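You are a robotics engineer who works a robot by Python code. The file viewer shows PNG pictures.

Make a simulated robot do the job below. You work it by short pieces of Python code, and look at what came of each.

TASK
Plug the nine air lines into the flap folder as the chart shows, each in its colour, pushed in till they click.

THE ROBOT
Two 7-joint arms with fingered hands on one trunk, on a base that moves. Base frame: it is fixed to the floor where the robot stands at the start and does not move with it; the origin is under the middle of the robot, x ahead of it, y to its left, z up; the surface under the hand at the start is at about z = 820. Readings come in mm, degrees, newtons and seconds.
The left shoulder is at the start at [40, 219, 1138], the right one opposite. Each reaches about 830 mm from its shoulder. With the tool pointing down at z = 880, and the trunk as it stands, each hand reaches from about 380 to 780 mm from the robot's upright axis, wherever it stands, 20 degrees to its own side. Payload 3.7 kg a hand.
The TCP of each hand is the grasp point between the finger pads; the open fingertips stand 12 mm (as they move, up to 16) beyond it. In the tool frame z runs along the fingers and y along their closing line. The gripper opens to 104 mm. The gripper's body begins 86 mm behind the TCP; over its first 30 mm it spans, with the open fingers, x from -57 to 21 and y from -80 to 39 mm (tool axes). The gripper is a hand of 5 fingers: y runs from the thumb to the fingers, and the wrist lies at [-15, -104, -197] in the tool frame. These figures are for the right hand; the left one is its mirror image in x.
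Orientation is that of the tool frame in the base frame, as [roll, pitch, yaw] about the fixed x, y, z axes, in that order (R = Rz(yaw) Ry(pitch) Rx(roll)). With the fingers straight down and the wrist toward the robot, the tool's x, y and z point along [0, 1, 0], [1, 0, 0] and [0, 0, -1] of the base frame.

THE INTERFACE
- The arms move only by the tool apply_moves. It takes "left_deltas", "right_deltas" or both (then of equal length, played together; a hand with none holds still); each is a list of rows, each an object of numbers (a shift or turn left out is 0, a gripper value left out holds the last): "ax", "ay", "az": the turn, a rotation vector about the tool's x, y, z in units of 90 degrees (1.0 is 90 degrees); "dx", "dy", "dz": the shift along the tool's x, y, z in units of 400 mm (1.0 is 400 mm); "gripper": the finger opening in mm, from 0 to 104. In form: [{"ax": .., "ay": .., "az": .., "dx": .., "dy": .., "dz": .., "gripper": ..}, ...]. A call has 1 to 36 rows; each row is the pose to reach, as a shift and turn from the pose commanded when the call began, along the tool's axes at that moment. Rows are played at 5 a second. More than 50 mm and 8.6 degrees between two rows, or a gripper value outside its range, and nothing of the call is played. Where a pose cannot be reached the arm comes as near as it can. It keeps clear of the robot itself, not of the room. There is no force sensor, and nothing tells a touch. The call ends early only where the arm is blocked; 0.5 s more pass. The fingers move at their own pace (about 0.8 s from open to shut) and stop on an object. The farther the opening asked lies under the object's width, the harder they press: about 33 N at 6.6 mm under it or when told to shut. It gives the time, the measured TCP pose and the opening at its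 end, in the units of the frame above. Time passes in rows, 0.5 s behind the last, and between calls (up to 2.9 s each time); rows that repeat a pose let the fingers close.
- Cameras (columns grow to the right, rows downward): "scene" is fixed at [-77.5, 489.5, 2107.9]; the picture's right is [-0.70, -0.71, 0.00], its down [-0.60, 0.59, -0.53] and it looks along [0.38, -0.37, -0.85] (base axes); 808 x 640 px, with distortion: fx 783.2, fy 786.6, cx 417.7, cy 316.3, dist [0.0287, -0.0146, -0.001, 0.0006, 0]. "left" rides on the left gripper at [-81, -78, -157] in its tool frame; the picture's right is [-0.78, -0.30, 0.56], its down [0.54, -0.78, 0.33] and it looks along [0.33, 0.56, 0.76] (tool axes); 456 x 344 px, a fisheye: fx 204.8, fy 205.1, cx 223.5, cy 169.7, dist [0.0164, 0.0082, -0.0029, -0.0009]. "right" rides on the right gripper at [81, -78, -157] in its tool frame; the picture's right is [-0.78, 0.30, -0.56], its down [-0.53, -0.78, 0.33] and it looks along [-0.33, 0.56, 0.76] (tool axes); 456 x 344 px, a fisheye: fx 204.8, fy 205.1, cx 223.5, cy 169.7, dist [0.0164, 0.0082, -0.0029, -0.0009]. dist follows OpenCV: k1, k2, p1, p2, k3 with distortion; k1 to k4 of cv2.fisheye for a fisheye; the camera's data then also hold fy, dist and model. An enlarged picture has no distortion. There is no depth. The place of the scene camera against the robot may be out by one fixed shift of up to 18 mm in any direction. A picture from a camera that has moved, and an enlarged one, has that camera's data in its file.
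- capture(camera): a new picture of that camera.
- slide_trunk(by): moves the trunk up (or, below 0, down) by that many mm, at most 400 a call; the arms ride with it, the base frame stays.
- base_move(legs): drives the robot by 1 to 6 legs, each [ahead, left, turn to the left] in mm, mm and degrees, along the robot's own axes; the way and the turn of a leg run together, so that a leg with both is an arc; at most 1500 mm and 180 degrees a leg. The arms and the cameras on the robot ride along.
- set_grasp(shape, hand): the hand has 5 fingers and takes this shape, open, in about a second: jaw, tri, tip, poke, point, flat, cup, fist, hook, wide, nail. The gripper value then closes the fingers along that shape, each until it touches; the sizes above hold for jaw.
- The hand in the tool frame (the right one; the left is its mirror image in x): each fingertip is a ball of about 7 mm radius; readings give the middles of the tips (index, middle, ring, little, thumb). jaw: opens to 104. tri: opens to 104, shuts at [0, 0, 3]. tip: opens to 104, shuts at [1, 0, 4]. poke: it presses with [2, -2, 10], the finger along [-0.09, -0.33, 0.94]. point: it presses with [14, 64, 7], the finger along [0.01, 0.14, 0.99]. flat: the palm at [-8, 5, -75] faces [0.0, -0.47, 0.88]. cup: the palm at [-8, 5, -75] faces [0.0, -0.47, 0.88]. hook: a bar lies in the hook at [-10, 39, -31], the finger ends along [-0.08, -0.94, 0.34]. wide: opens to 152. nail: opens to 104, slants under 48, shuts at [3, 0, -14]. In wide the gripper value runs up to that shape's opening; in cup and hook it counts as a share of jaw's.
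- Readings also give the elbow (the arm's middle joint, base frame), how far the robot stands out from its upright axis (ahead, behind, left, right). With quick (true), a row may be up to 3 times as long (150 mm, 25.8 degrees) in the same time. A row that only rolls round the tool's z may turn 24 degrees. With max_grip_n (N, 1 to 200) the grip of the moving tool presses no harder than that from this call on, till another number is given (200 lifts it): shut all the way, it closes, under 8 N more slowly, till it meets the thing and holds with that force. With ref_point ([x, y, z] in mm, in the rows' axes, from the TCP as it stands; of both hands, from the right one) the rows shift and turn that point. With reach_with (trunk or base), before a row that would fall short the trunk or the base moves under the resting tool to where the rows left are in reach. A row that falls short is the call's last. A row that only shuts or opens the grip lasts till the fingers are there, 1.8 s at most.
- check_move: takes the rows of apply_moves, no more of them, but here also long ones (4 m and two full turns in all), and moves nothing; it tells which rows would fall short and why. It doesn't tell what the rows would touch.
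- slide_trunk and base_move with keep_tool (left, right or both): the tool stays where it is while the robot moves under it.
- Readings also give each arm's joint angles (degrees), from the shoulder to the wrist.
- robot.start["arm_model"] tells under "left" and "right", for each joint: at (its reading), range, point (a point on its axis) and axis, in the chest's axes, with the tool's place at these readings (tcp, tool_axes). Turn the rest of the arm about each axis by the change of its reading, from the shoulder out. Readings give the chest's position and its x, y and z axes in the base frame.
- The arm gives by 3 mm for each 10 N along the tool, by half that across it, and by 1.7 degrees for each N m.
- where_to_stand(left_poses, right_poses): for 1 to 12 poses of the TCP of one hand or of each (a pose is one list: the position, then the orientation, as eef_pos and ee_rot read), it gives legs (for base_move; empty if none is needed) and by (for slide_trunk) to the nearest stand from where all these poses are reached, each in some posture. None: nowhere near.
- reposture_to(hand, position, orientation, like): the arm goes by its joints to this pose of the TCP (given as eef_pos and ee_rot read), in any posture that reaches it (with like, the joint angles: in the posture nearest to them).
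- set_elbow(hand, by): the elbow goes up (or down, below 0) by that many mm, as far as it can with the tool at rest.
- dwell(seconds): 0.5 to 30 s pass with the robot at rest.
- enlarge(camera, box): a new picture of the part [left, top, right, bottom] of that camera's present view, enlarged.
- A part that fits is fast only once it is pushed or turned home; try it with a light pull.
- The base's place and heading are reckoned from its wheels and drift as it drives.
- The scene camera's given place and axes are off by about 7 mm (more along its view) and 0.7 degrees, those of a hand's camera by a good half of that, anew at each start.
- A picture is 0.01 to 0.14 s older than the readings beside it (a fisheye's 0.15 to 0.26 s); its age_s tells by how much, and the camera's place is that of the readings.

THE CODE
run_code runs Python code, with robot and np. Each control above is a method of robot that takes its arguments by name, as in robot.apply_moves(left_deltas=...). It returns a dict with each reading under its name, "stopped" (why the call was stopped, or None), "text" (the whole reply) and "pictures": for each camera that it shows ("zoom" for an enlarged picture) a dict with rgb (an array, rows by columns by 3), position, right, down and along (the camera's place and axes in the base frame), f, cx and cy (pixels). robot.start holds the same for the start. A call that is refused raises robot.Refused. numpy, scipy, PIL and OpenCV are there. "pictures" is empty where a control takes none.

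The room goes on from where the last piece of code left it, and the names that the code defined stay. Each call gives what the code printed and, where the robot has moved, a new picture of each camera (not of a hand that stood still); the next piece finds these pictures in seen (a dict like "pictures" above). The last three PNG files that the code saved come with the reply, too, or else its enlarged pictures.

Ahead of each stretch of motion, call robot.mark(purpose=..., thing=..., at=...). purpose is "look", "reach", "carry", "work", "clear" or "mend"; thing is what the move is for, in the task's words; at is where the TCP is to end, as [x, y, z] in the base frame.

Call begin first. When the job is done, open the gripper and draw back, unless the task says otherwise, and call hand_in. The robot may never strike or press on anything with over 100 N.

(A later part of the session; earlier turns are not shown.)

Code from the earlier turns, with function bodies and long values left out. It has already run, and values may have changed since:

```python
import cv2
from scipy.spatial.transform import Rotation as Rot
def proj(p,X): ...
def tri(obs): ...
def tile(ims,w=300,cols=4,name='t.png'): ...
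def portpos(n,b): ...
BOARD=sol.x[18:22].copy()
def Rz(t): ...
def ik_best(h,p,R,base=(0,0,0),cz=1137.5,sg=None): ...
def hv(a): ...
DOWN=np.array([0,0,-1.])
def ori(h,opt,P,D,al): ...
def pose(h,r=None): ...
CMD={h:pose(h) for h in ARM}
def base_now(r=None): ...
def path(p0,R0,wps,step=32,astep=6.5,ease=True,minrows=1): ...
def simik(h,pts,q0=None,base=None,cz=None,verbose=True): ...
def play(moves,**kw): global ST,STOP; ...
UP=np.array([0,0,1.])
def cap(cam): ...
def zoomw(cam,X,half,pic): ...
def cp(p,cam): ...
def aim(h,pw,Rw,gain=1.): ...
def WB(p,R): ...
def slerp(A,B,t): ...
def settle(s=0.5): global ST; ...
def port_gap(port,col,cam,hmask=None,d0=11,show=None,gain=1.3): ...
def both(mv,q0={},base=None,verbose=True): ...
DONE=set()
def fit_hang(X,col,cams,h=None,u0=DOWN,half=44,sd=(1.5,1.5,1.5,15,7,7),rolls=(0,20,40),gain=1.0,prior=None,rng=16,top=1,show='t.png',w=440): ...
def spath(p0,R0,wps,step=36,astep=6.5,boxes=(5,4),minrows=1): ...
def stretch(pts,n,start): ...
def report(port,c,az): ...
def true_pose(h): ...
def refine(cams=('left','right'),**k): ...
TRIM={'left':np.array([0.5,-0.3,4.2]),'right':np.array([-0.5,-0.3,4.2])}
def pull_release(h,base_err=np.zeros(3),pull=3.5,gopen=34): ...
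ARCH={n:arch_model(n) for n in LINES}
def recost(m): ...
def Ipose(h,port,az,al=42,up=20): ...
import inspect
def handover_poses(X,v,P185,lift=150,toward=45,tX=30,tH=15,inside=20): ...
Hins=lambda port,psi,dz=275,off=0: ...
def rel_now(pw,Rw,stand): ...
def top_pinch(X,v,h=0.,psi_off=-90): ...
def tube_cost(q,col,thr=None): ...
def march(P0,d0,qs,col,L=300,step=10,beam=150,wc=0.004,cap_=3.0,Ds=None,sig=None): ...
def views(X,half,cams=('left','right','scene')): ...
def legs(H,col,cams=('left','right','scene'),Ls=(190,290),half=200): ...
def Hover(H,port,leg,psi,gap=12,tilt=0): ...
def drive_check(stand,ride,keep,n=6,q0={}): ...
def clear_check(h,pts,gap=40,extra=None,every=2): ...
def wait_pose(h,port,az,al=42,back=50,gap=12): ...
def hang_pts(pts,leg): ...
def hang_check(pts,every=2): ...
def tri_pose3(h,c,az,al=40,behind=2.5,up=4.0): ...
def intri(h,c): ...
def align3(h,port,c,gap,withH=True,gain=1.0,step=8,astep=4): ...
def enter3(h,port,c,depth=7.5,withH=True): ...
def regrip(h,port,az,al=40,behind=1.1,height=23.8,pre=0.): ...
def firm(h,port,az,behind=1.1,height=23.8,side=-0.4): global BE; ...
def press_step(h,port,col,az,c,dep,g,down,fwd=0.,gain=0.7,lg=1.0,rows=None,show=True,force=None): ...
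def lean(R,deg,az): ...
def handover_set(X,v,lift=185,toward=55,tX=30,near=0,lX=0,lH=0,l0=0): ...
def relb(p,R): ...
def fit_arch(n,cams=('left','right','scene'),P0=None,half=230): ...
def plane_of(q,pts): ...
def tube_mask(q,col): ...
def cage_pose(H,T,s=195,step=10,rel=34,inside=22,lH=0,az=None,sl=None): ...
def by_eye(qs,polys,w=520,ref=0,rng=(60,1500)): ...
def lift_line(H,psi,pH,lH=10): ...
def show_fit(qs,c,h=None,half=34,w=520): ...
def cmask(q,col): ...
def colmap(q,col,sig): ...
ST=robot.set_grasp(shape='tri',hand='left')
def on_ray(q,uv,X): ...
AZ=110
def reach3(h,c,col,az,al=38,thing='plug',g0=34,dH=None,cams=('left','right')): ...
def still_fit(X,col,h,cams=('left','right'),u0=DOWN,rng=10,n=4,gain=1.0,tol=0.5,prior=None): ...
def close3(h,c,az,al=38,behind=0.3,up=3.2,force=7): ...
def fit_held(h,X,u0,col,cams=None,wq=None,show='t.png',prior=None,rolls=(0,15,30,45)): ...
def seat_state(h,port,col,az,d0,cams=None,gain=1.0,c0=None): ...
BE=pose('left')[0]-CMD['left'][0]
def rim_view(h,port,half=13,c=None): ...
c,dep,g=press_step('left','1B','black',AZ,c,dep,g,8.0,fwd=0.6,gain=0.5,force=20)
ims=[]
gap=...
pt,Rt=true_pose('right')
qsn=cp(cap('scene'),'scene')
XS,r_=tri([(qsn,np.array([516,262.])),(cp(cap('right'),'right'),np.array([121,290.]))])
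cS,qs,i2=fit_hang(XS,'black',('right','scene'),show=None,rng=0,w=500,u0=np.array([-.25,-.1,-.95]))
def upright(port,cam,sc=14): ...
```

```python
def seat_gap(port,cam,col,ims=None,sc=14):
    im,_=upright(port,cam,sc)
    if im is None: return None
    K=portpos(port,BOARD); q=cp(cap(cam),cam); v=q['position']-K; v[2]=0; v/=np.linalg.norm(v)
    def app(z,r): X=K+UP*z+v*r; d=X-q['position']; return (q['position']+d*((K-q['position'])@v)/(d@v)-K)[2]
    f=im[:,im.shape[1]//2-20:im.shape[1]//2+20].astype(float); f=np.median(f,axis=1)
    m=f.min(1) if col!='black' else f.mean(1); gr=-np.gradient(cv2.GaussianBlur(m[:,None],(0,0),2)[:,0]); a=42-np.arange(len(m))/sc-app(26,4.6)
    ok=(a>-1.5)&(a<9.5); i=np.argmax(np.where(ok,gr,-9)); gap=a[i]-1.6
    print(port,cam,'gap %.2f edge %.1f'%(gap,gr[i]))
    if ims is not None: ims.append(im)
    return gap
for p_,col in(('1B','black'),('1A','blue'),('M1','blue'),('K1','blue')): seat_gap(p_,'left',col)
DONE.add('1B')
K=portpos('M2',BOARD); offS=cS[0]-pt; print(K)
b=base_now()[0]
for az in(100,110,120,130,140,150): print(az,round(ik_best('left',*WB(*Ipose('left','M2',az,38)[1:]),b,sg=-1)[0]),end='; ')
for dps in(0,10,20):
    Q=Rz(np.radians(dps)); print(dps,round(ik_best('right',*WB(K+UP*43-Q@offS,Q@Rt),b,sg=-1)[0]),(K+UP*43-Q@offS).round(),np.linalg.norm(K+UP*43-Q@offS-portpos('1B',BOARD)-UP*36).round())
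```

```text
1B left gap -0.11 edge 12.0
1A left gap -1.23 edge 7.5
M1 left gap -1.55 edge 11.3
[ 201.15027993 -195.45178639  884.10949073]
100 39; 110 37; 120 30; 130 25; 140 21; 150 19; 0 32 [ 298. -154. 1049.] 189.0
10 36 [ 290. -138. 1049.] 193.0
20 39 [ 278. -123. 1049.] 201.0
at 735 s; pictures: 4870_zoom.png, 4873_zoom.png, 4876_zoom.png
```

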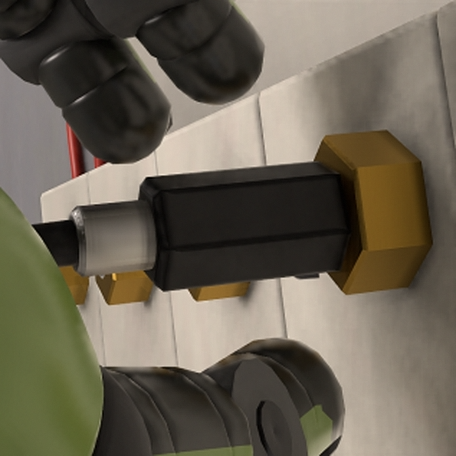

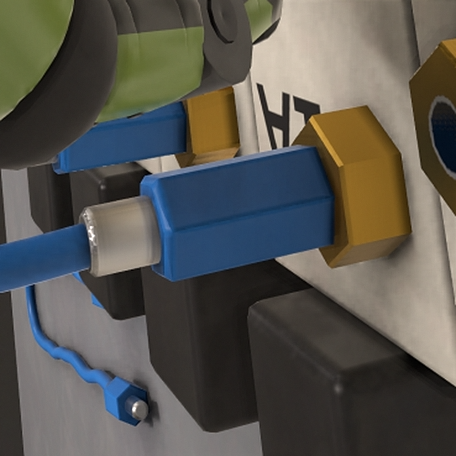

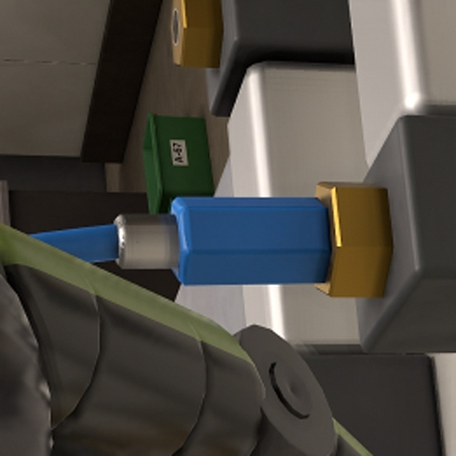

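```python
AZ=115; Q=Rz(np.radians(10))
tH=aim('right',K+UP*(27+16)-Q@np.array([-104,-20,-119.]),Q@Rt)
pc,Rc=CMD['right']; pr=spath(pc,Rc,[(0.5*(pc+tH[0])+UP*35,slerp(Rc,tH[1],.5)),tH],step=20)
pw,Rw=wait_pose('left','M2',AZ,al=38,back=65,gap=16); p0_,R0_=true_pose('left'); R1_=ori('left','A',DOWN,-hv(110),38)
pl=path(*CMD['left'],[WB(p0_-R0_[:,2]*45,slerp(R0_,R1_,.6)),WB(np.array([410,0,975.]),R1_),WB(np.array([395,85,1030.]),R1_),WB(np.array([320,90,1060.]),Rw),WB(np.array([230,0,1040.]),Rw),WB(pw-Rw[:,2]*50,Rw),WB(pw,Rw)],step=36,astep=8)
pr=[CMD['right']]*6+pr; print(len(pl),len(pr))
both({'left':pl,'right':pr}); clear_check('left',pl,34,every=1); clear_check('right',pr,0); simik('left',pl)
```

```text
20 24
left 20 rows; min margin 11 end 20 jump 12 q [58, 21, -63, 124, 84, -58, -78] elbow [216. 299. 978.]
right 24 rows; min margin 35 end 40 jump 5 q [62, 52, -41, 104, 117, -75, -21] elbow [  91. -469. 1048.]
  arms gap 102 at row 23 spheres [6, 5] end 102
left (tube, chart/knob, lowest): [(-2, 79, 905), (-19, 98, 930), (1, 100, 944), (4, 101, 955), (3, 106, 967), (-24, 118, 978), (-52, 138, 990), (-70, 170, 999), (-80, 203, 996), (-97, 233, 1004), (-93, 252, 1008), (-85, 265, 997), (-86, 278, 987), (-99, 295, 976), (-121, 316, 965), (-124, 337, 953), (-101, 344, 938), (-74, 328, 921), (-53, 313, 909), (-44, 306, 918)]
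right (tube, chart/knob, lowest): [(-67, 267, 1095), (-67, 267, 1095), (-67, 267, 1095), (-65, 269, 1093), (-58, 280, 1087), (-51, 297, 1075), (-34, 309, 1058), (1, 312, 1038), (-2, 311, 1017), (2, 308, 999), (8, 304, 991), (5, 303, 988)]
left 20 rows; margins [30, 32, 30, 28, 27, 25, 23, 24, 28, 32, 32, 27, 22, 18, 15, 12, 11, 14, 18, 20] maxjump 12 q [ 58.  21. -63. 124.  84. -58. -78.] elbow [216. 299. 978.]
at 735 s; pictures: none, as the robot has not moved
```

```python
robot.mark(purpose='carry',thing='second black plug to port M2',at=pr[-1][0].tolist())
play({'left':(stretch(pl,24,CMD['left']),34),'right':(pr,None)}); settle(1.5); refine()
qs=views(K+UP*45,70); tile([(255*(q['rgb']/255.)**0.7).astype(np.uint8) for q in qs],500,3)
```

```text
!! time: 737.7
left_eef_pos: [405.5, 46.4, 981.0]
left_ee_rot: [-176.1, -52.3, -71.2]
left_finger_gap: 34.5
left_shape: tri
left_fingertips: [[-8.8, 23.6, 4.6], [9.3, 24.2, 4.3], [25.0, -6.7, -54.7], [36.4, -7.9, -62.1], [-0.4, -25.0, 3.0]]
left_joint angles: [67.8, 36.8, -54.2, 80.0, 123.1, -84.9, -133.4]
left_elbow: [208.5, 377.0, 1037.8]
right_eef_pos: [454.1, -121.7, 1164.0]
right_ee_rot: [161.1, -15.5, 152.4]
right_finger_gap: 0.0
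right_shape: tip
right_fingertips: [[5.2, -13.0, -3.4], [-8.9, -1.9, -58.1], [-24.6, -3.4, -65.0], [-36.3, -5.2, -70.0], [-5.5, 7.4, -3.2]]
right_joint angles: [92.5, 29.0, -54.4, 61.7, 112.4, -79.9, -21.1]
right_elbow: [190.4, -376.7, 1152.6]
left joints allow a turn about the tool's z of: [70.0, -140.0]
right joints allow a turn about the tool's z of: [140.0, -30.0]
trunk travel left (down, up): [-365.0, 107.0]
robot x, y, heading: [-107.4, 2.7, -4.0]
stands out: [644.0, 365.0, 476.0, 434.0]
chest position: [-105.6, 3.4, 1127.9]
chest axes: [[0.9976, -0.0693, -0.0022], [0.0693, 0.9976, -0.0014], [0.0023, 0.0012, 1.0]]
stopped in row 9 (left hand): the arm was blocked; the commanded pose is now the measured one
t 737.7 stopped stopped in row 9 (left hand): the arm was blocked; the commanded pose is now the measured one
left [405.5  46.4 981. ] err [226.2 188.6   8.6] [ 0.6 -2.3 -3.5] gap 34.5 tips [-8.8, 23.6, 4.6] [-0.4, -25.0, 3.0] q [68, 37, -54, 80, 123, -85, -133] elbow [208.5, 377.0, 1037.8] cz 1127.9
right [ 454.1 -121.7 1164. ] err [153.   31.7 117.8] [ -0.2  -0.1 -10.1] gap 0.0 tips [5.2, -13.0, -3.4] [-5.5, 7.4, -3.2] q [92, 29, -54, 62, 112, -80, -21] elbow [190.4, -376.7, 1152.6] cz 1127.9
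Traceback (most recent call last):
  File "code273", line 2, in <module>
    play({'left':(stretch(pl,24,CMD['left']),34),'right':(pr,None)}); settle(1.5); refine()
    ~~~~^^^^^^^^^^^^^^^^^^^^^^^^^^^^^^^^^^^^^^^^^^^^^^^^^^^^^^^^^^^^
RuntimeError: move stopped
at 738 s; pictures: scene, left
```

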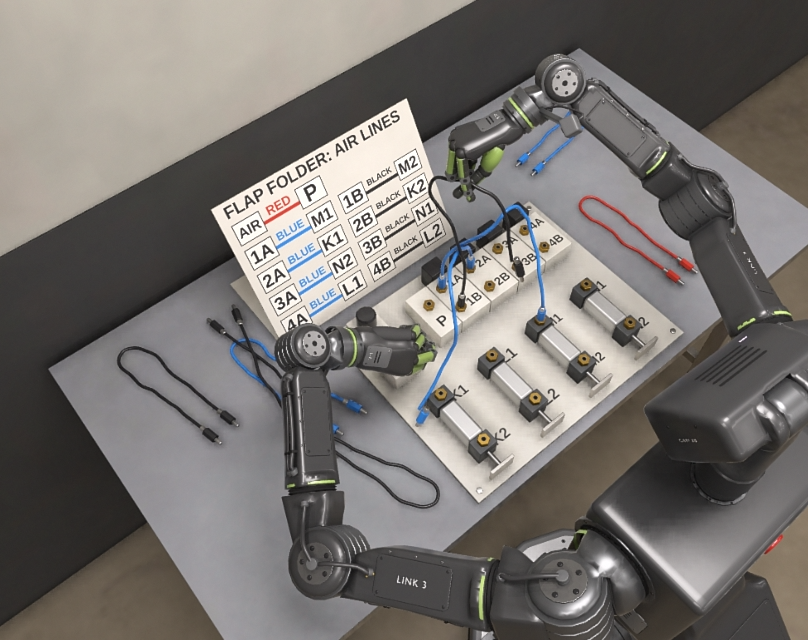

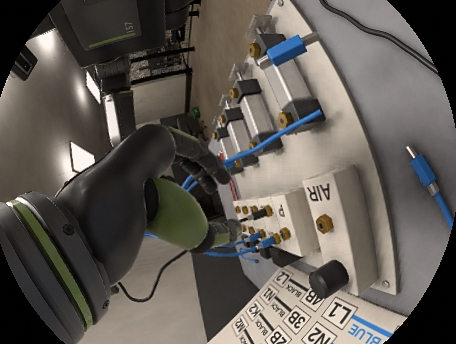

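```python
settle(1.0); refine()
qs=views(np.array([380,0,930.]),190); tile([(255*(q['rgb']/255.)**0.8).astype(np.uint8) for q in qs],640,3,'a.png')
ims=[]
for p_,col in(('2A','blue'),('1A','blue'),('1B','black'),('M1','blue')):
    im,_=upright(p_,'left')
    if im is not None: ims.append(im)
tile(ims,300,4)
```

```text
left pose fix [-0.71  0.24 -0.35  0.    0.09  0.02] sd [0.4  0.29 0.29 0.07 0.06 0.06] ports ['AIR', 'K2', 'L2'] rms 0.04
right pose fix [-0.88  2.85 -0.26  0.08  0.05  0.17] sd [0.65 0.64 0.37 0.09 0.08 0.03] ports ['K2', '2B', 'L1', 'L2'] rms 0.07
at 743 s; pictures: scene, a.png, t.png
```

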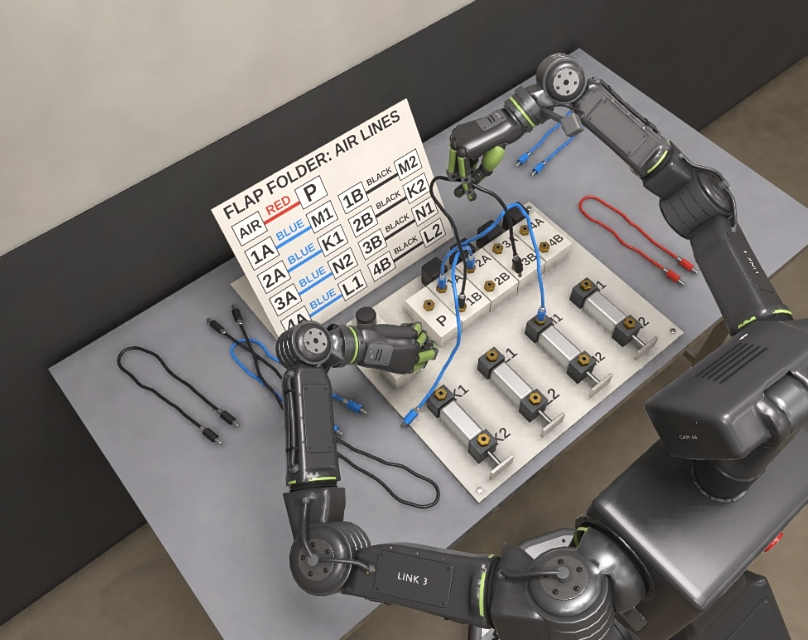

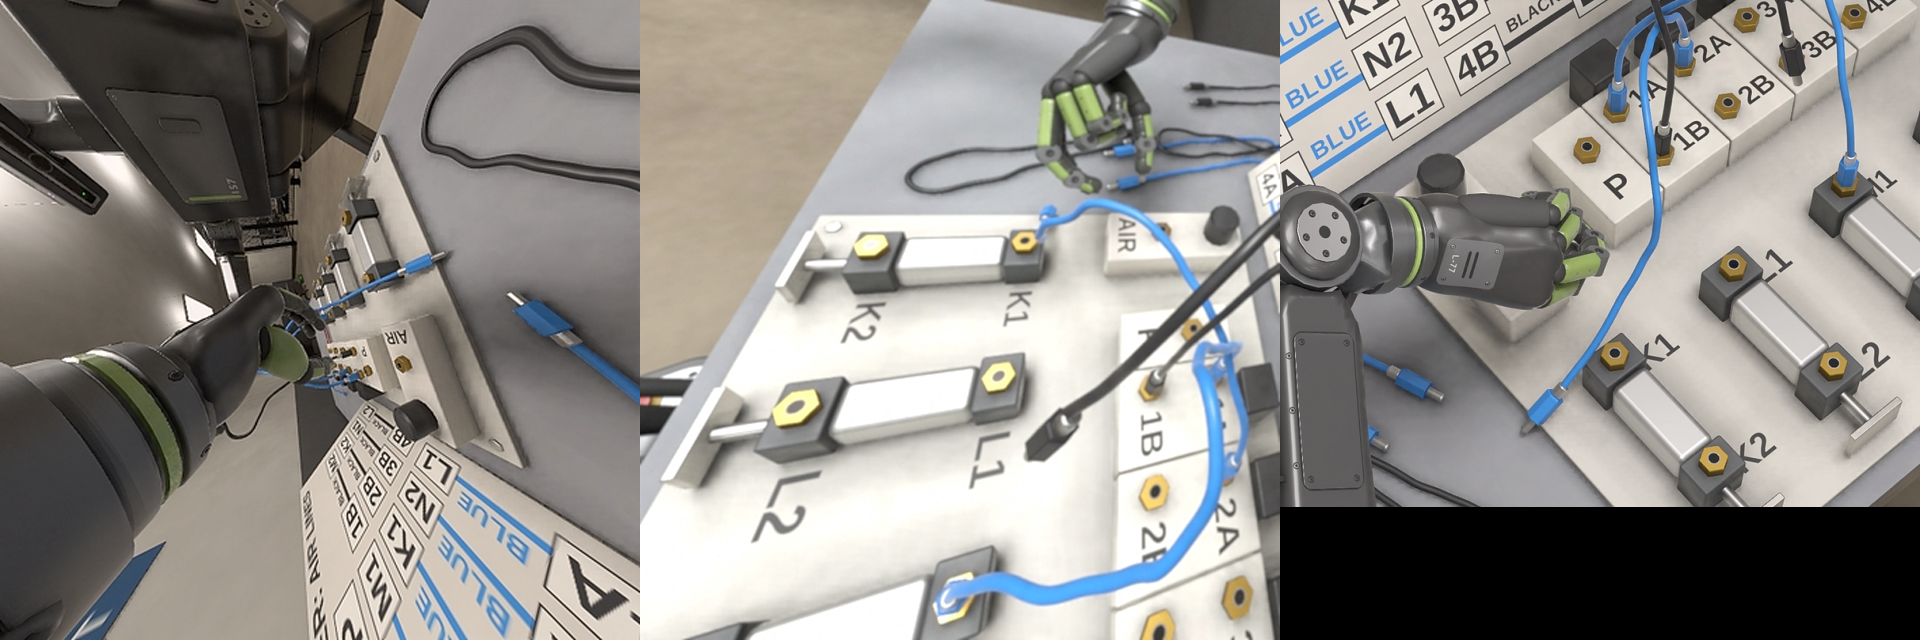

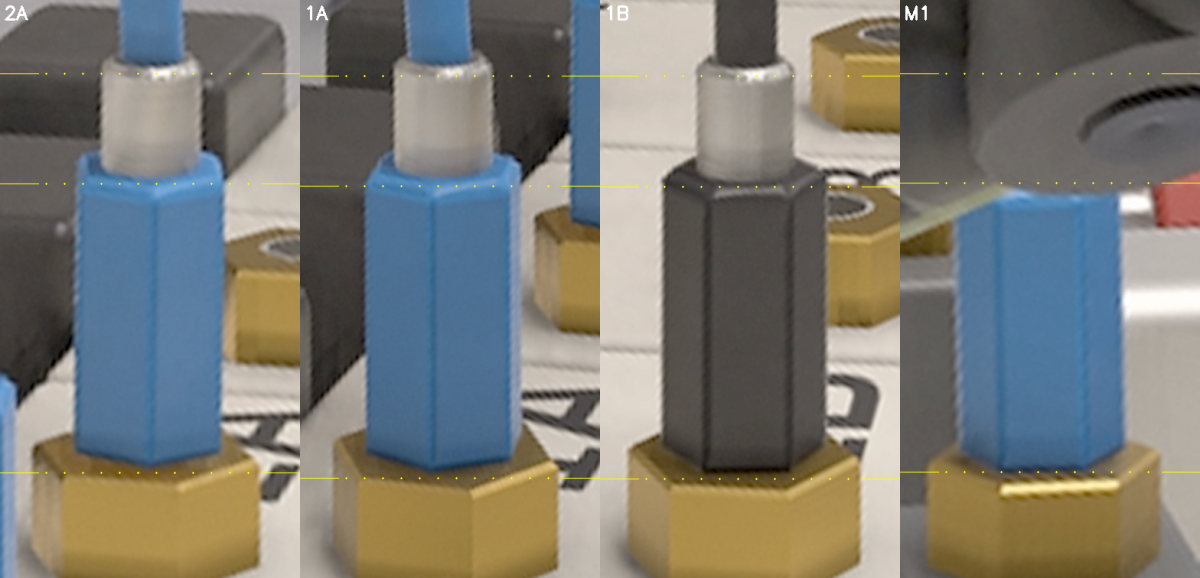

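```python
DONE.discard('K1'); GAM=0.8
X,r_=tri([(cp(cap('scene'),'scene'),np.array([410,416.])),]+[(qs[1],np.array([1048-640,212.])*qs[1]['rgb'].shape[1]/640)]); print(X,r_)
c,qs2,ims=fit_hang(X,'blue',('left','right','scene'),rng=14,u0=np.array([-0.1,0.45,-0.88]),sd=(2,2,2,15,14,14),w=500)
Ta2,s=march(c[0]-23*c[1],-c[1],views(np.array([410,-30,960.]),220),'blue',400); print(Ta2[::3].round())
```

```text
[350.85862918  90.0437753  847.79918659] [0.3 0.3]
score 0.977 C [350.4  88.7 845.5] u [ 0.111  0.778 -0.618] flat az 36 tip [353.4 109.8 828.8] coarse 0.74
score 0.977 C [350.4  88.7 845.5] u [ 0.111  0.779 -0.617] flat az 51 tip [353.4 109.8 828.8] coarse 0.74
[[ 348.   71.  860.]
 [ 346.   50.  881.]
 [ 346.   34.  906.]
 [ 348.   17.  931.]
 [ 347.    1.  957.]
 [ 346.  -15.  982.]
 [ 354.  -27. 1008.]
 [ 368.  -36. 1033.]
 [ 386.  -47. 1053.]
 [ 407.  -67. 1058.]
 [ 427.  -87. 1050.]
 [ 442. -109. 1035.]
 [ 453. -130. 1017.]
 [ 465. -143.  993.]]
at 743 s; pictures: t.png
```

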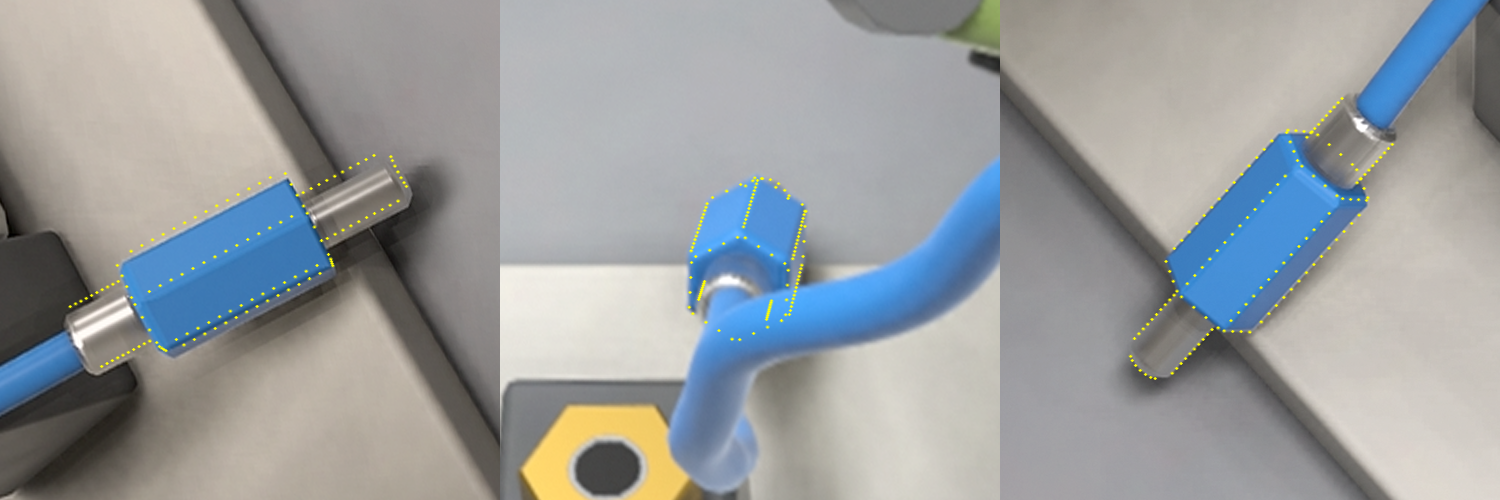

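```python
b,cz=base_now(); u=c[1]; rv=np.cross(DOWN,u); Qp=Rot.from_rotvec(rv/np.linalg.norm(rv)*np.arccos(u@DOWN)).as_matrix()
print('board top',BOARD)
for al in(28,38):
  for az in(82,95,110,125):
    R=Qp@ori('left','A',DOWN,-hv(az),al); p=c[0]-3*u-R@TRIM['left']; m,Q,E=ik_best('left',*WB(p,R),b,cz,sg=-1)
    tips=p+np.array([[-8,20,4],[8,20,4],[0,-20,3]])@R.T
    print(al,az,round(m),None if Q is None else Q.round(),'tips z',tips[:,2].round(),'final',round(ik_best('left',*WB(*Ipose('left','K1',az,al+8)[1:]),b,cz,sg=-1)[0]))
```

```text
board top [ 488.3074914  -127.70419677  884.10949073   -5.09876819]
28 82 23 [  97.   18. -121.   67.  138.  -92. -149.] tips z [846. 849. 848.] final 13
28 95 34 [  95.   28. -111.   82.  125.  -81. -134.] tips z [842. 845. 852.] final 25
28 110 43 [  92.   37. -104.   97.  109.  -71. -117.] tips z [838. 842. 856.] final 34
28 125 34 [ 72.  42. -79. 110.  82. -78. -98.] tips z [834. 839. 859.] final 36
38 82 21 [  99.   12. -126.   65.  138.  -93. -144.] tips z [847. 848. 849.] final 18
38 95 31 [  98.   22. -116.   79.  126.  -84. -128.] tips z [844. 844. 852.] final 29
38 110 38 [  94.   30. -105.   93.  108.  -77. -108.] tips z [839. 840. 856.] final 40
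38 125 38 [ 88.  36. -97. 106.  90. -74. -89.] tips z [835. 838. 859.] final 38
at 743 s; pictures: none, as the robot has not moved
```

```python
AZ=98; ARCH['a']=np.vstack([Ta2,ARCH['a'][:10]])
def tilt_pose3(h,c,az,al,behind=0.3,up=3.0):
    u=c[1]; rv=np.cross(DOWN,u); Qp=Rot.from_rotvec(rv/np.linalg.norm(rv)*np.arccos(u@DOWN)).as_matrix(); R=Qp@ori(h,'A',DOWN,-hv(az),al)
    return c[0]-up*u+behind*(Qp@hv(az))-R@TRIM[h],R
pw,Rw=tilt_pose3('left',c,AZ,33); t=aim('left',pw-Rw[:,2]*32+[0,6,0],Rw); pc,Rc=CMD['left']
pl=path(pc,Rc,[(np.array([392,115,975.]),slerp(Rc,t[1],0.45)),t],step=26,astep=7); both({'left':pl}); clear_check('left',pl,30,every=1)
```

```text
left 10 rows; min margin 19 end 28 jump 9 q [94, 32, -102, 88, 118, -87, -123] elbow [ 236.  355. 1145.]
  arms gap 180 at row 9 spheres [23, 0] end 180
left (tube, chart/knob, lowest): [(-50, 113, 971), (-66, 120, 969), (-81, 130, 966), (-86, 137, 962), (-80, 139, 953), (-69, 140, 933), (-55, 144, 911), (-41, 150, 890), (-33, 153, 874), (-31, 154, 867)]
at 743 s; pictures: none, as the robot has not moved
```

```python
robot.mark(purpose='mend',thing='blue plug pulled out of K1',at=t[0].tolist())
play({'left':(pl,28)}); settle(0.5)
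c=fit_held('left',c[0],c[1],'blue',cams=('left','right','scene'),wq=[1,.6,.4])
```

```text
t 745.7 stopped None
left [343.1 100.8 882.3] err [ 0.9 -4.2  0.6] [ 0.2  0.2 -0.7] gap 28.2 tips [-9.0, 21.5, 4.0] [0.2, -22.2, 2.8] q [77, 32, -76, 89, 103, -104, -117] elbow [231.2, 349.0, 1066.3] cz 1124.7
left pose fix [ 0.31 -0.68 -0.67  0.1  -0.01  0.2 ] sd [0.42 0.31 0.56 0.06 0.09 0.04] ports ['AIR', '2B', '3A', '3B'] rms 0.06
right pose fix [-0.62  3.17 -0.22  0.04  0.09  0.16] sd [0.6  0.58 0.37 0.08 0.08 0.03] ports ['K1', 'K2', '2B', 'L1', 'L2'] rms 0.09
scene pose fix [-0.02 -0.12  0.05  0.01 -0.   -0.  ] sd [0.57 0.51 0.56 0.03 0.03 0.01] ports ['P', 'K2', '2B', 'L1', 'L2', '3A', 'M2', '4A', '4B', 'N1', 'N2'] rms 0.03
score 1.068 C [350.1  88.9 845.2] u [ 0.12   0.782 -0.612] flat az 34
score 1.066 C [350.1  88.9 845.2] u [ 0.121  0.782 -0.611] flat az 34
axis ahead of the grip 33.6, sideways 0.3, grip above centre 16.9, alpha 32.7 beta -0.3 | tips (up,fwd,side) [[9.1, -38.9, 21.5], [25.2, -28.8, 20.9], [17.3, -34.9, -22.2]]
at 746 s; pictures: scene, left, t.png
```

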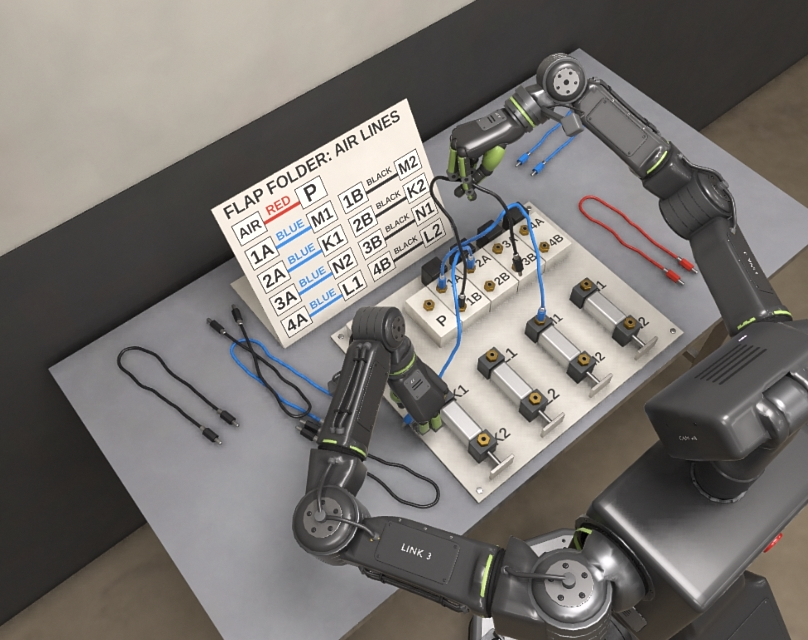

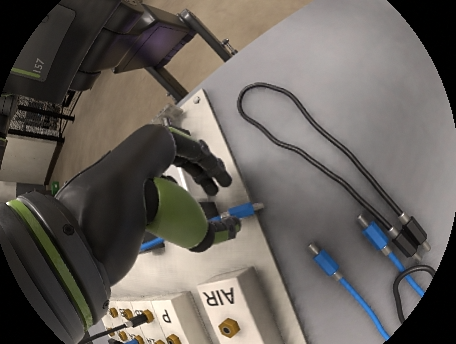

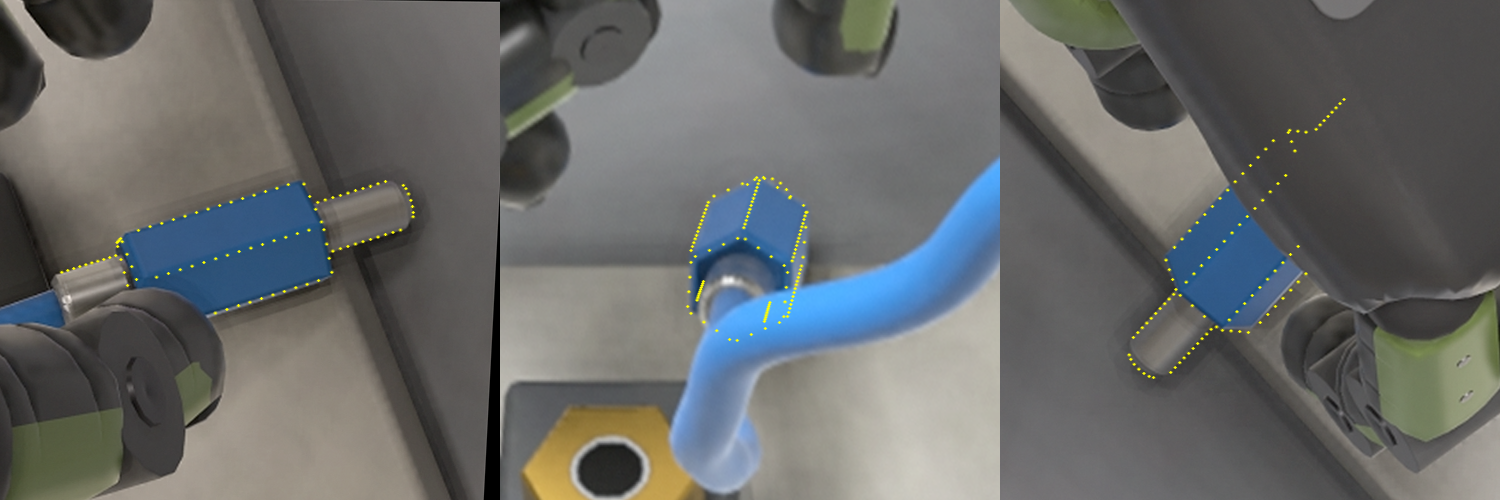

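```python
t=aim('left',*tilt_pose3('left',c,AZ,33,0.5,4.0)); pl=path(*CMD['left'],[t],step=12); simik('left',pl)
play({'left':(pl,27)}); settle(0.5); c=fit_held('left',c[0],c[1],'blue')
```

```text
left 5 rows; margins [14, 17, 21, 24, 24] maxjump 5 q [  84.   30.  -92.   85.  109.  -91. -122.] elbow [ 240.  345. 1095.]
t 747.7 stopped None
left [349.6  91.  848.8] err [-0.2 -3.5  0.2] [ 0.3  0.4 -0.6] gap 27.8 tips [-9.0, 21.5, 4.0] [0.3, -20.8, 2.6] q [74, 30, -77, 86, 100, -101, -120] elbow [230.5, 334.5, 1053.5] cz 1124.7
left pose fix [-1.03  0.68 -0.15  0.03  0.07  0.15] sd [0.3  0.13 0.21 0.04 0.06 0.03] ports ['AIR', 'K2', '2B', '3A'] rms 0.05
right pose fix [-0.71  3.07 -0.24  0.06  0.07  0.17] sd [0.6  0.58 0.37 0.08 0.08 0.03] ports ['K1', 'K2', '2B', 'L1', 'L2'] rms 0.08
score 0.998 C [350.2  88.5 844.6] u [ 0.127  0.795 -0.593] flat az 33
score 0.972 C [350.2  88.5 844.5] u [ 0.127  0.795 -0.593] flat az 31
axis ahead of the grip -0.0, sideways -0.6, grip above centre 2.9, alpha 31.8 beta -0.7 | tips (up,fwd,side) [[-4.8, -5.1, 22.5], [11.5, 4.7, 21.7], [3.4, -1.4, -19.9]]
at 748 s; pictures: scene, left, t.png
```

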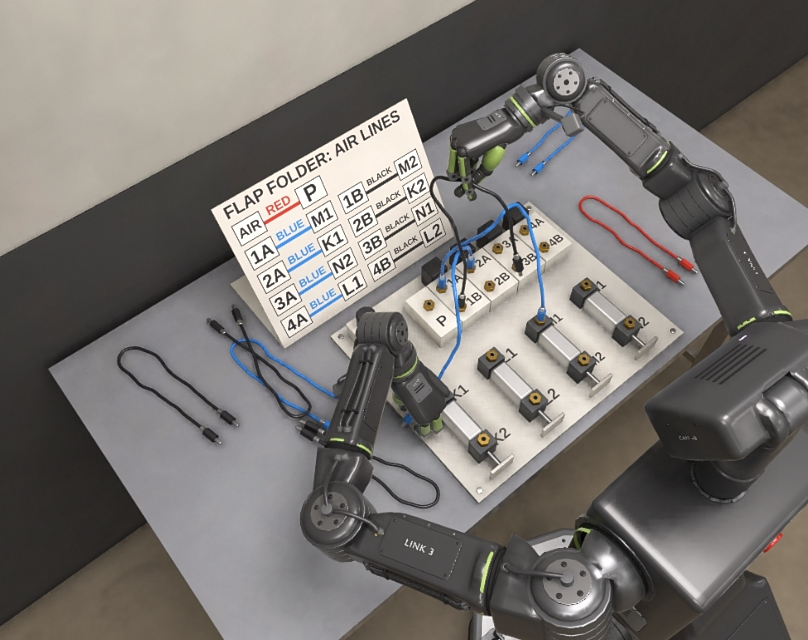

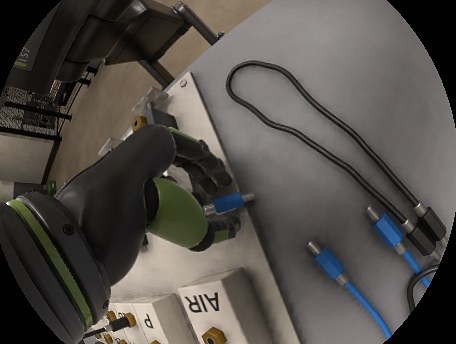

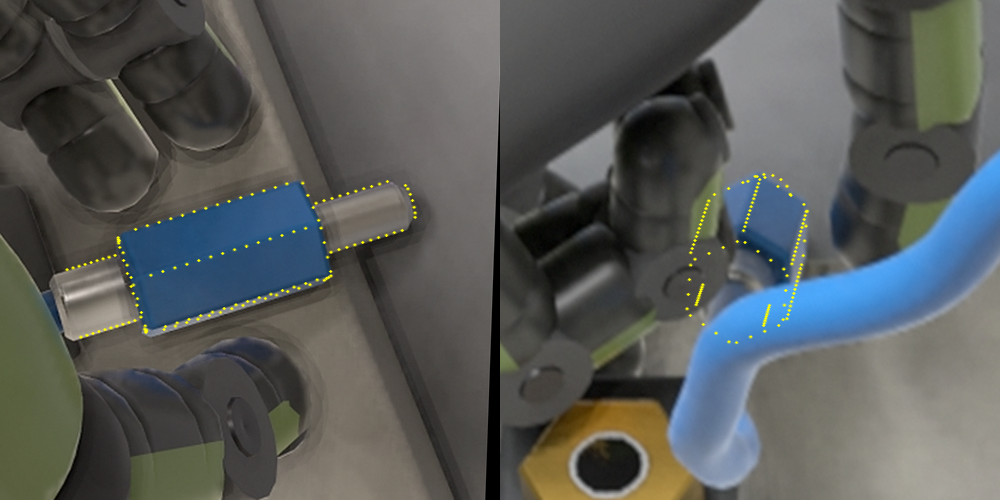

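```python
play({'left':([CMD['left']],0)},max_grip_n=7); settle(0.5); c=fit_held('left',c[0],c[1],'blue',cams=('left',),show='a.png'); print(ST['left_finger_gap'])
if 5<ST['left_finger_gap']<13:
    K=portpos('K1',BOARD); pt,Rt=true_pose('left'); rv=np.cross(c[1],DOWN); rv=rv/np.linalg.norm(rv)*np.arccos(c[1]@DOWN); W=[]
    for Cn,f in(([350,84,872],0.15),([345,72,905],0.55),([335,44,925],0.92),(K+UP*38,1.0)):
        Qf=Rot.from_rotvec(rv*f).as_matrix(); W.append(aim('left',np.array(Cn,float)+Qf@(pt-c[0]),Qf@Rt))
    pl=path(*CMD['left'],W,step=15,astep=6); simik('left',pl)
    robot.mark(purpose='mend',thing='blue plug back to K1',at=pl[-1][0].tolist())
    play({'left':(pl,0)}); settle(0.5); c=fit_held('left',K+UP*38,DOWN,'blue'); report('K1',c,AZ); print(ST['left_finger_gap'])
```

```text
t 749.5 stopped None
left [349.6  90.6 848.4] err [-0.2 -3.9 -0.2] [ 0.3  0.2 -0.6] gap 10.3 tips [-9.1, 12.3, 3.3] [-0.2, -12.9, 3.1] q [74, 30, -77, 86, 100, -101, -120] elbow [230.5, 334.5, 1053.5] cz 1124.7
left pose fix [-1.12  0.78 -0.06  0.03  0.04  0.16] sd [0.3  0.13 0.21 0.04 0.06 0.03] ports ['AIR', 'K2', '2B', '3A'] rms 0.05
score 1.165 C [348.6  86.9 843.3] u [ 0.126  0.779 -0.614] flat az 53
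score 1.098 C [347.7  86.1 841.5] u [ 0.133  0.764 -0.631] flat az 32
axis ahead of the grip 2.1, sideways 1.2, grip above centre 2.4, alpha 33.3 beta -0.3 | tips (up,fwd,side) [[-5.0, -8.1, 11.5], [8.6, 4.0, 8.9], [2.4, -3.4, -13.8]]
7.5
left 11 rows; margins [17, 18, 21, 24, 27, 27, 27, 29, 25, 23, 22] maxjump 5 q [  65.   42.  -67.   86.  135.  -83. -150.] elbow [ 190.  406. 1029.]
t 752.7 stopped None
left [335.9  44.2 924.2] err [ 1.5 -2.7 -0.3] [ 0.5  0.5 -0.6] gap 7.9 tips [-9.1, 12.3, 3.3] [-0.2, -12.9, 3.1] q [59, 39, -56, 85, 128, -89, -146] elbow [185.2, 390.0, 1002.6] cz 1126.9
left pose fix [-0.07 -0.14  0.08 -0.01  0.04  0.01] sd [0.4  0.27 0.36 0.11 0.07 0.1 ] ports ['AIR', 'K1'] rms 0.02
score 1.034 C [334.8  35.9 920.5] u [-0.019 -0.049 -0.999] flat az 52
score 1.034 C [334.8  35.9 920.5] u [-0.019 -0.049 -0.999] flat az 52
axis ahead of the grip 0.2, sideways -0.1, grip above centre 2.0, alpha 36.3 beta 0.5 | tips (up,fwd,side) [[-5.3, -6.6, 12.7], [8.5, 4.9, 10.8], [2.2, -1.5, -12.5]]
K1 tip: forward -0.40 sideways 2.33 height 9.40 | lean forward 2.6 sideways -1.4
7.9
at 754 s; pictures: scene, left, a.png, t.png
```

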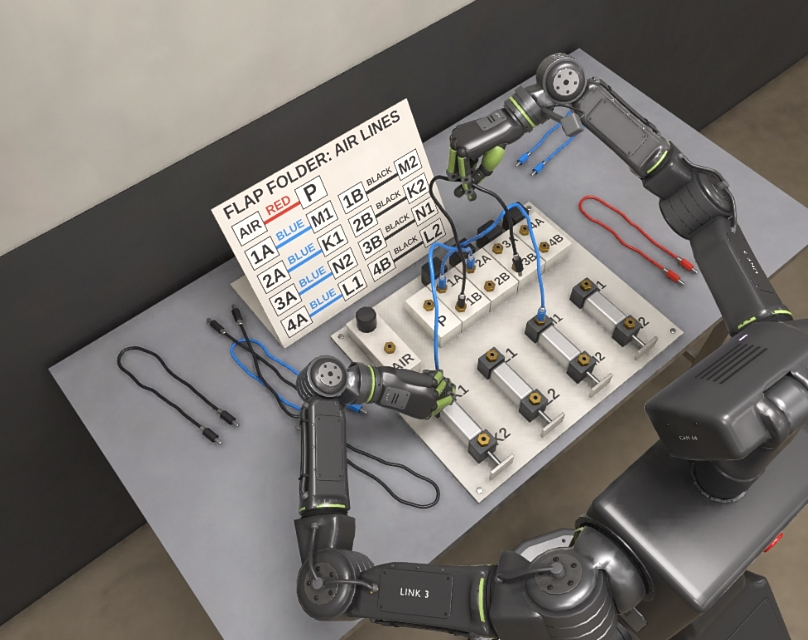

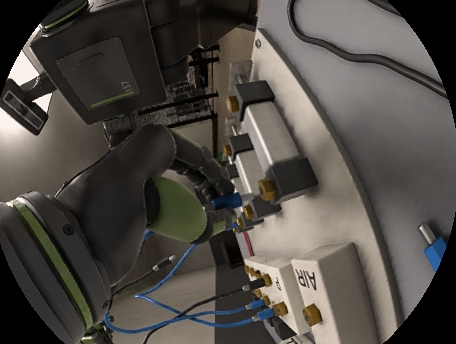

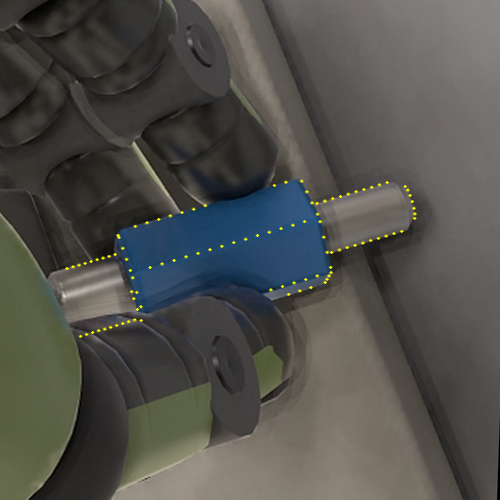

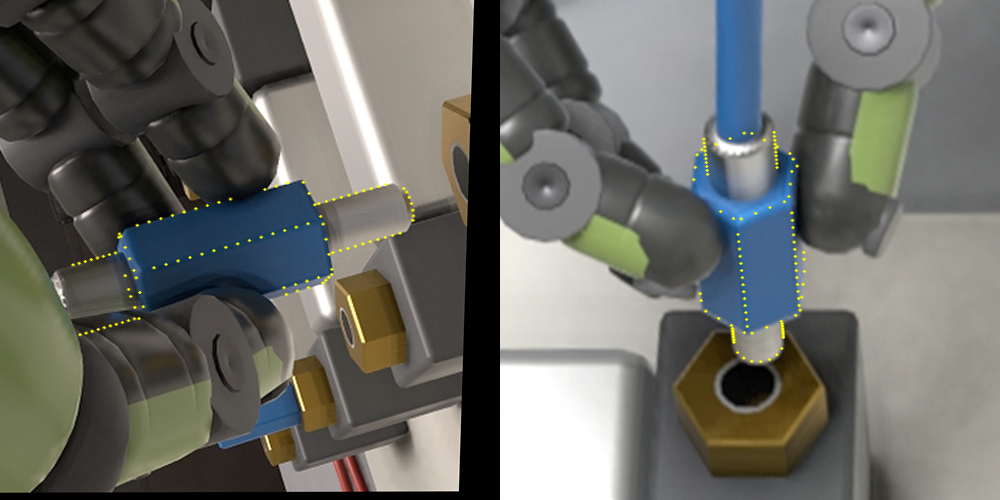

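```python
mv,(Cn,un)=align3('left','K1',c,2.2,withH=False); play(mv); settle(0.5)
c=fit_held('left',Cn,DOWN,'blue'); report('K1',c,AZ)
```

```text
t 754.3 stopped None
left [332.8  40.8 916.8] err [ 1.2 -3.8 -0.7] [ 0.5  0.5 -0.5] gap 7.9 tips [-9.1, 12.3, 3.3] [1.0, -12.6, 2.6] q [59, 39, -57, 88, 126, -88, -144] elbow [184.3, 387.1, 1005.7] cz 1126.9
left pose fix [-0.59  0.16 -0.95  0.06  0.1  -0.02] sd [0.41 0.27 0.39 0.12 0.07 0.1 ] ports ['AIR', 'K1'] rms 0.04
right pose fix [-0.57  3.1  -0.18  0.05  0.09  0.15] sd [0.5  0.57 0.35 0.08 0.06 0.03] ports ['AIR', 'K2', '2B', 'L1', 'L2'] rms 0.08
score 1.068 C [331.7  32.7 914.8] u [ 0.012 -0.001 -1.   ] flat az 51
score 1.068 C [331.7  32.7 914.8] u [ 0.012 -0.001 -1.   ] flat az 52
axis ahead of the grip 0.4, sideways -0.1, grip above centre 1.9, alpha 36.3 beta -0.1 | tips (up,fwd,side) [[-5.3, -6.8, 12.7], [7.8, 4.9, 11.2], [3.2, -1.4, -12.2]]
K1 tip: forward 1.15 sideways -0.22 height 3.72 | lean forward 0.2 sideways 0.7
at 755 s; pictures: scene, left, t.png
```

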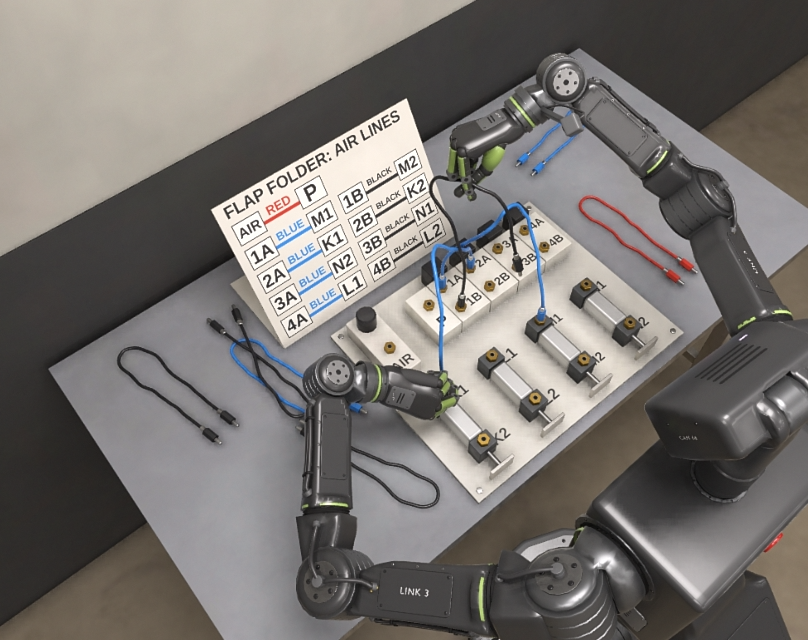

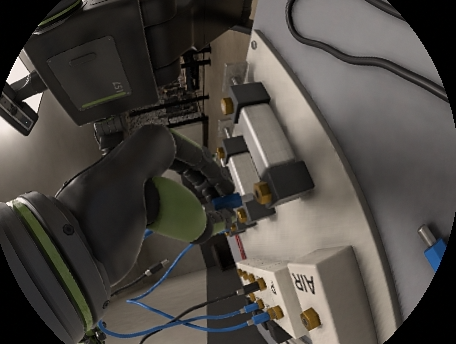

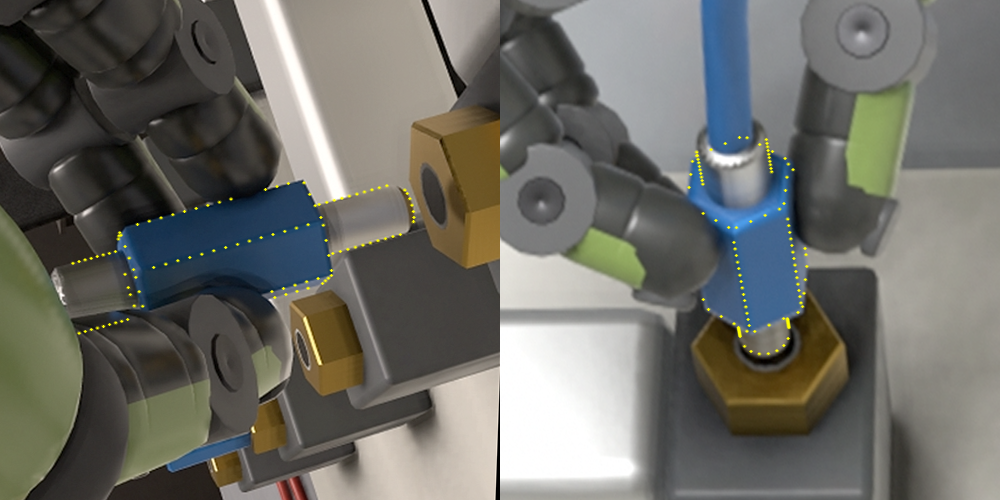

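```python
exec(inspect.getsource(seat_state).replace("prior=pri,wq=wq)","prior=pri,wq=wq,parts='pbf' if d0<6 else 'bf')"))
BE=pose('left')[0]-CMD['left'][0]
enter3('left','K1',c,depth=6.0,withH=False); settle(0.5)
c,dep,g,ims=seat_state('left','K1','blue',AZ,5); intri('left',c); tile(ims,500,2); print('lag',(pose('left')[0]-CMD['left'][0]-BE).round(1))
```

```text
t 756.3 stopped None
left [331.8  42.4 908.4] err [-0.2 -3.4  0.6] [ 0.3  0.5 -0.4] gap 8.2 tips [-8.5, 11.0, 4.6] [1.0, -12.6, 2.6] q [58, 39, -57, 87, 126, -88, -145] elbow [182.0, 384.6, 1002.2] cz 1126.9
left pose fix [ 0.54  0.19  0.09 -0.   -0.01  0.04] sd [0.49 0.75 0.43 0.11 0.12 0.11] ports ['AIR'] rms 0.01
right pose fix [-0.43  2.91 -0.32  0.06  0.1   0.15] sd [0.49 0.57 0.35 0.08 0.06 0.03] ports ['AIR', 'K2', '2B', 'L1', 'L2'] rms 0.06
K1 depth 4.3 lean fwd 1.4 side 0.0 flat az 46 score 0.90 | grip fwd -0.4 side 0.1 up 23.7 | t 756.8 alt [(0.9, 1), (0.9, 1), (0.9, 1)]
axis ahead of the grip -0.2, sideways -0.1, grip above centre 0.9, alpha 37.5 beta 0.6 | tips (up,fwd,side) [[-6.0, -5.8, 11.5], [8.0, 5.4, 10.2], [2.4, -0.7, -12.2]]
lag [-1.1  1.8  0.1]
at 757 s; pictures: scene, left, t.png
```

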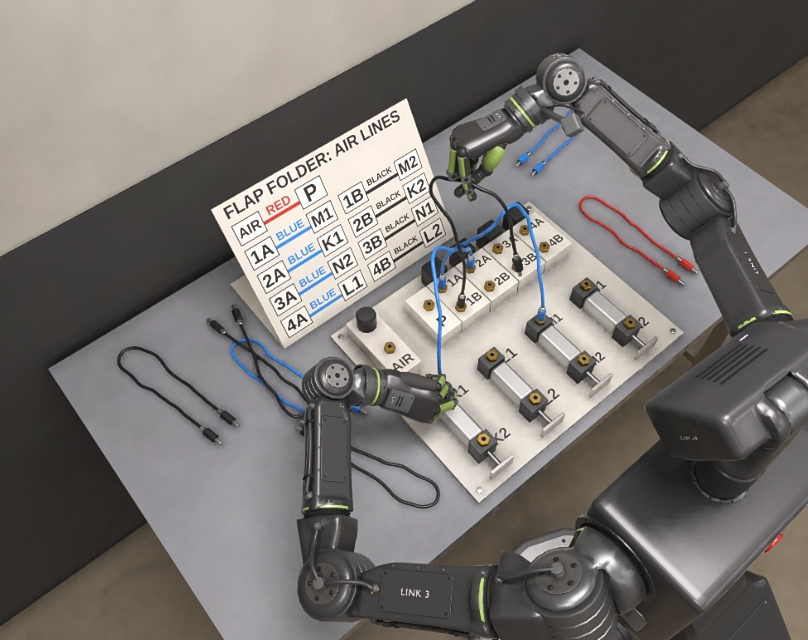

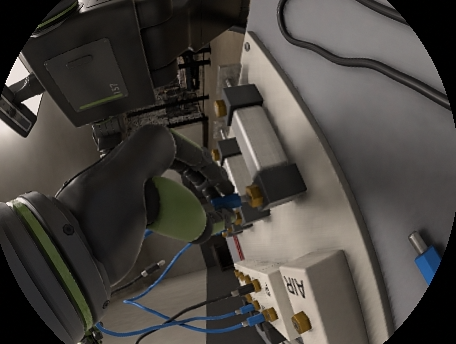

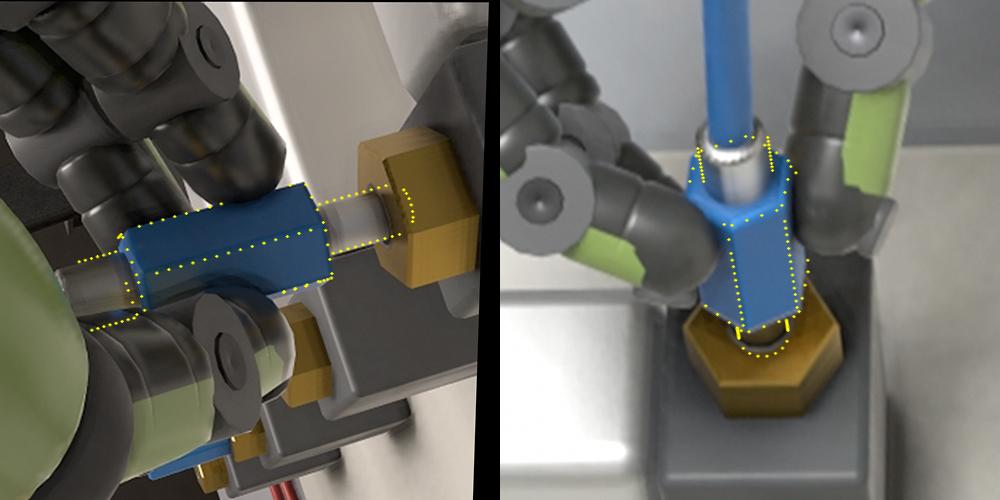

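```python
def press_home(h,port,col,az,c,dep,g):
    c,dep,g=press_step(h,port,col,az,c,dep,g,min(14.0-dep,10.5),fwd=0.6,gain=0.6,force=15)
    ln=np.degrees(np.hypot(*c[1][:2])); lag=(pose(h)[0]-CMD[h][0]-BE)[2]
    if dep>7.9 and ln<3.2 and lag<7.5:
        c,dep,g=press_step(h,port,col,az,c,dep,g,(14-dep)+max(8.2-lag,0),fwd=0.7,gain=0.6,force=21)
    return c,dep,g
c,dep,g=press_home('left','K1','blue',AZ,c,dep,g)
```

```text
nudge [ 0.1 -0.4  0. ] down 9.7
t 758.1 stopped None
left [331.   42.7 902.3] err [-1.2 -2.1  4.2] [-0.1  0.2 -0.4] gap 8.2 tips [-7.8, 9.7, 3.1] [1.9, -12.0, 2.8] q [57, 39, -57, 87, 125, -87, -146] elbow [182.9, 388.6, 998.5] cz 1126.4
left pose fix [ 0.86  0.11  0.93 -0.06 -0.04  0.06] sd [0.51 0.76 0.45 0.12 0.12 0.11] ports ['AIR'] rms 0.03
right pose fix [-0.45  2.97 -0.28  0.07  0.1   0.17] sd [0.5  0.57 0.35 0.08 0.06 0.03] ports ['AIR', 'K2', '2B', 'L1', 'L2'] rms 0.07
K1 depth 8.9 lean fwd 0.3 side 2.4 flat az 46 score 1.08 | grip fwd -0.5 side -1.0 up 18.1 | t 758.1 alt [(1.08, 0), (1.08, 0), (1.08, 0)]
lag [-2.1  2.8  3.8]
axis ahead of the grip -0.0, sideways -0.1, grip above centre 0.0, alpha 36.0 beta -1.6 | tips (up,fwd,side) [[-5.8, -5.7, 10.3], [7.5, 5.0, 9.9], [1.6, -0.3, -11.6]]
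nudge [0.6 0.  0. ] down 9.5
t 759.2 stopped None
left [331.6  42.  897.2] err [-1.3 -2.1  8.6] [-0.2  0.2 -0.5] gap 6.7 tips [-7.8, 9.7, 3.1] [1.9, -12.0, 2.8] q [57, 39, -57, 86, 125, -87, -147] elbow [180.6, 385.7, 995.7] cz 1126.4
left no ports
right pose fix [-0.19  1.56 -0.59  0.05 -0.02  0.14] sd [0.47 0.54 0.34 0.07 0.06 0.03] ports ['AIR', 'K2', '2B', 'L1', 'L2'] rms 0.07
K1 depth 13.3 lean fwd -2.1 side 2.1 flat az 47 score 1.20 | grip fwd -0.2 side -1.3 up 13.5 | t 759.2 alt [(1.2, -2), (1.2, -2), (1.2, -2)]
lag [-2.1  2.8  8.2]
axis ahead of the grip 0.5, sideways -0.4, grip above centre -0.2, alpha 33.4 beta -1.4 | tips (up,fwd,side) [[-6.2, -6.0, 10.6], [5.1, 2.7, 10.2], [1.5, -0.9, -11.3]]
at 759 s; pictures: scene, left, t.png
```

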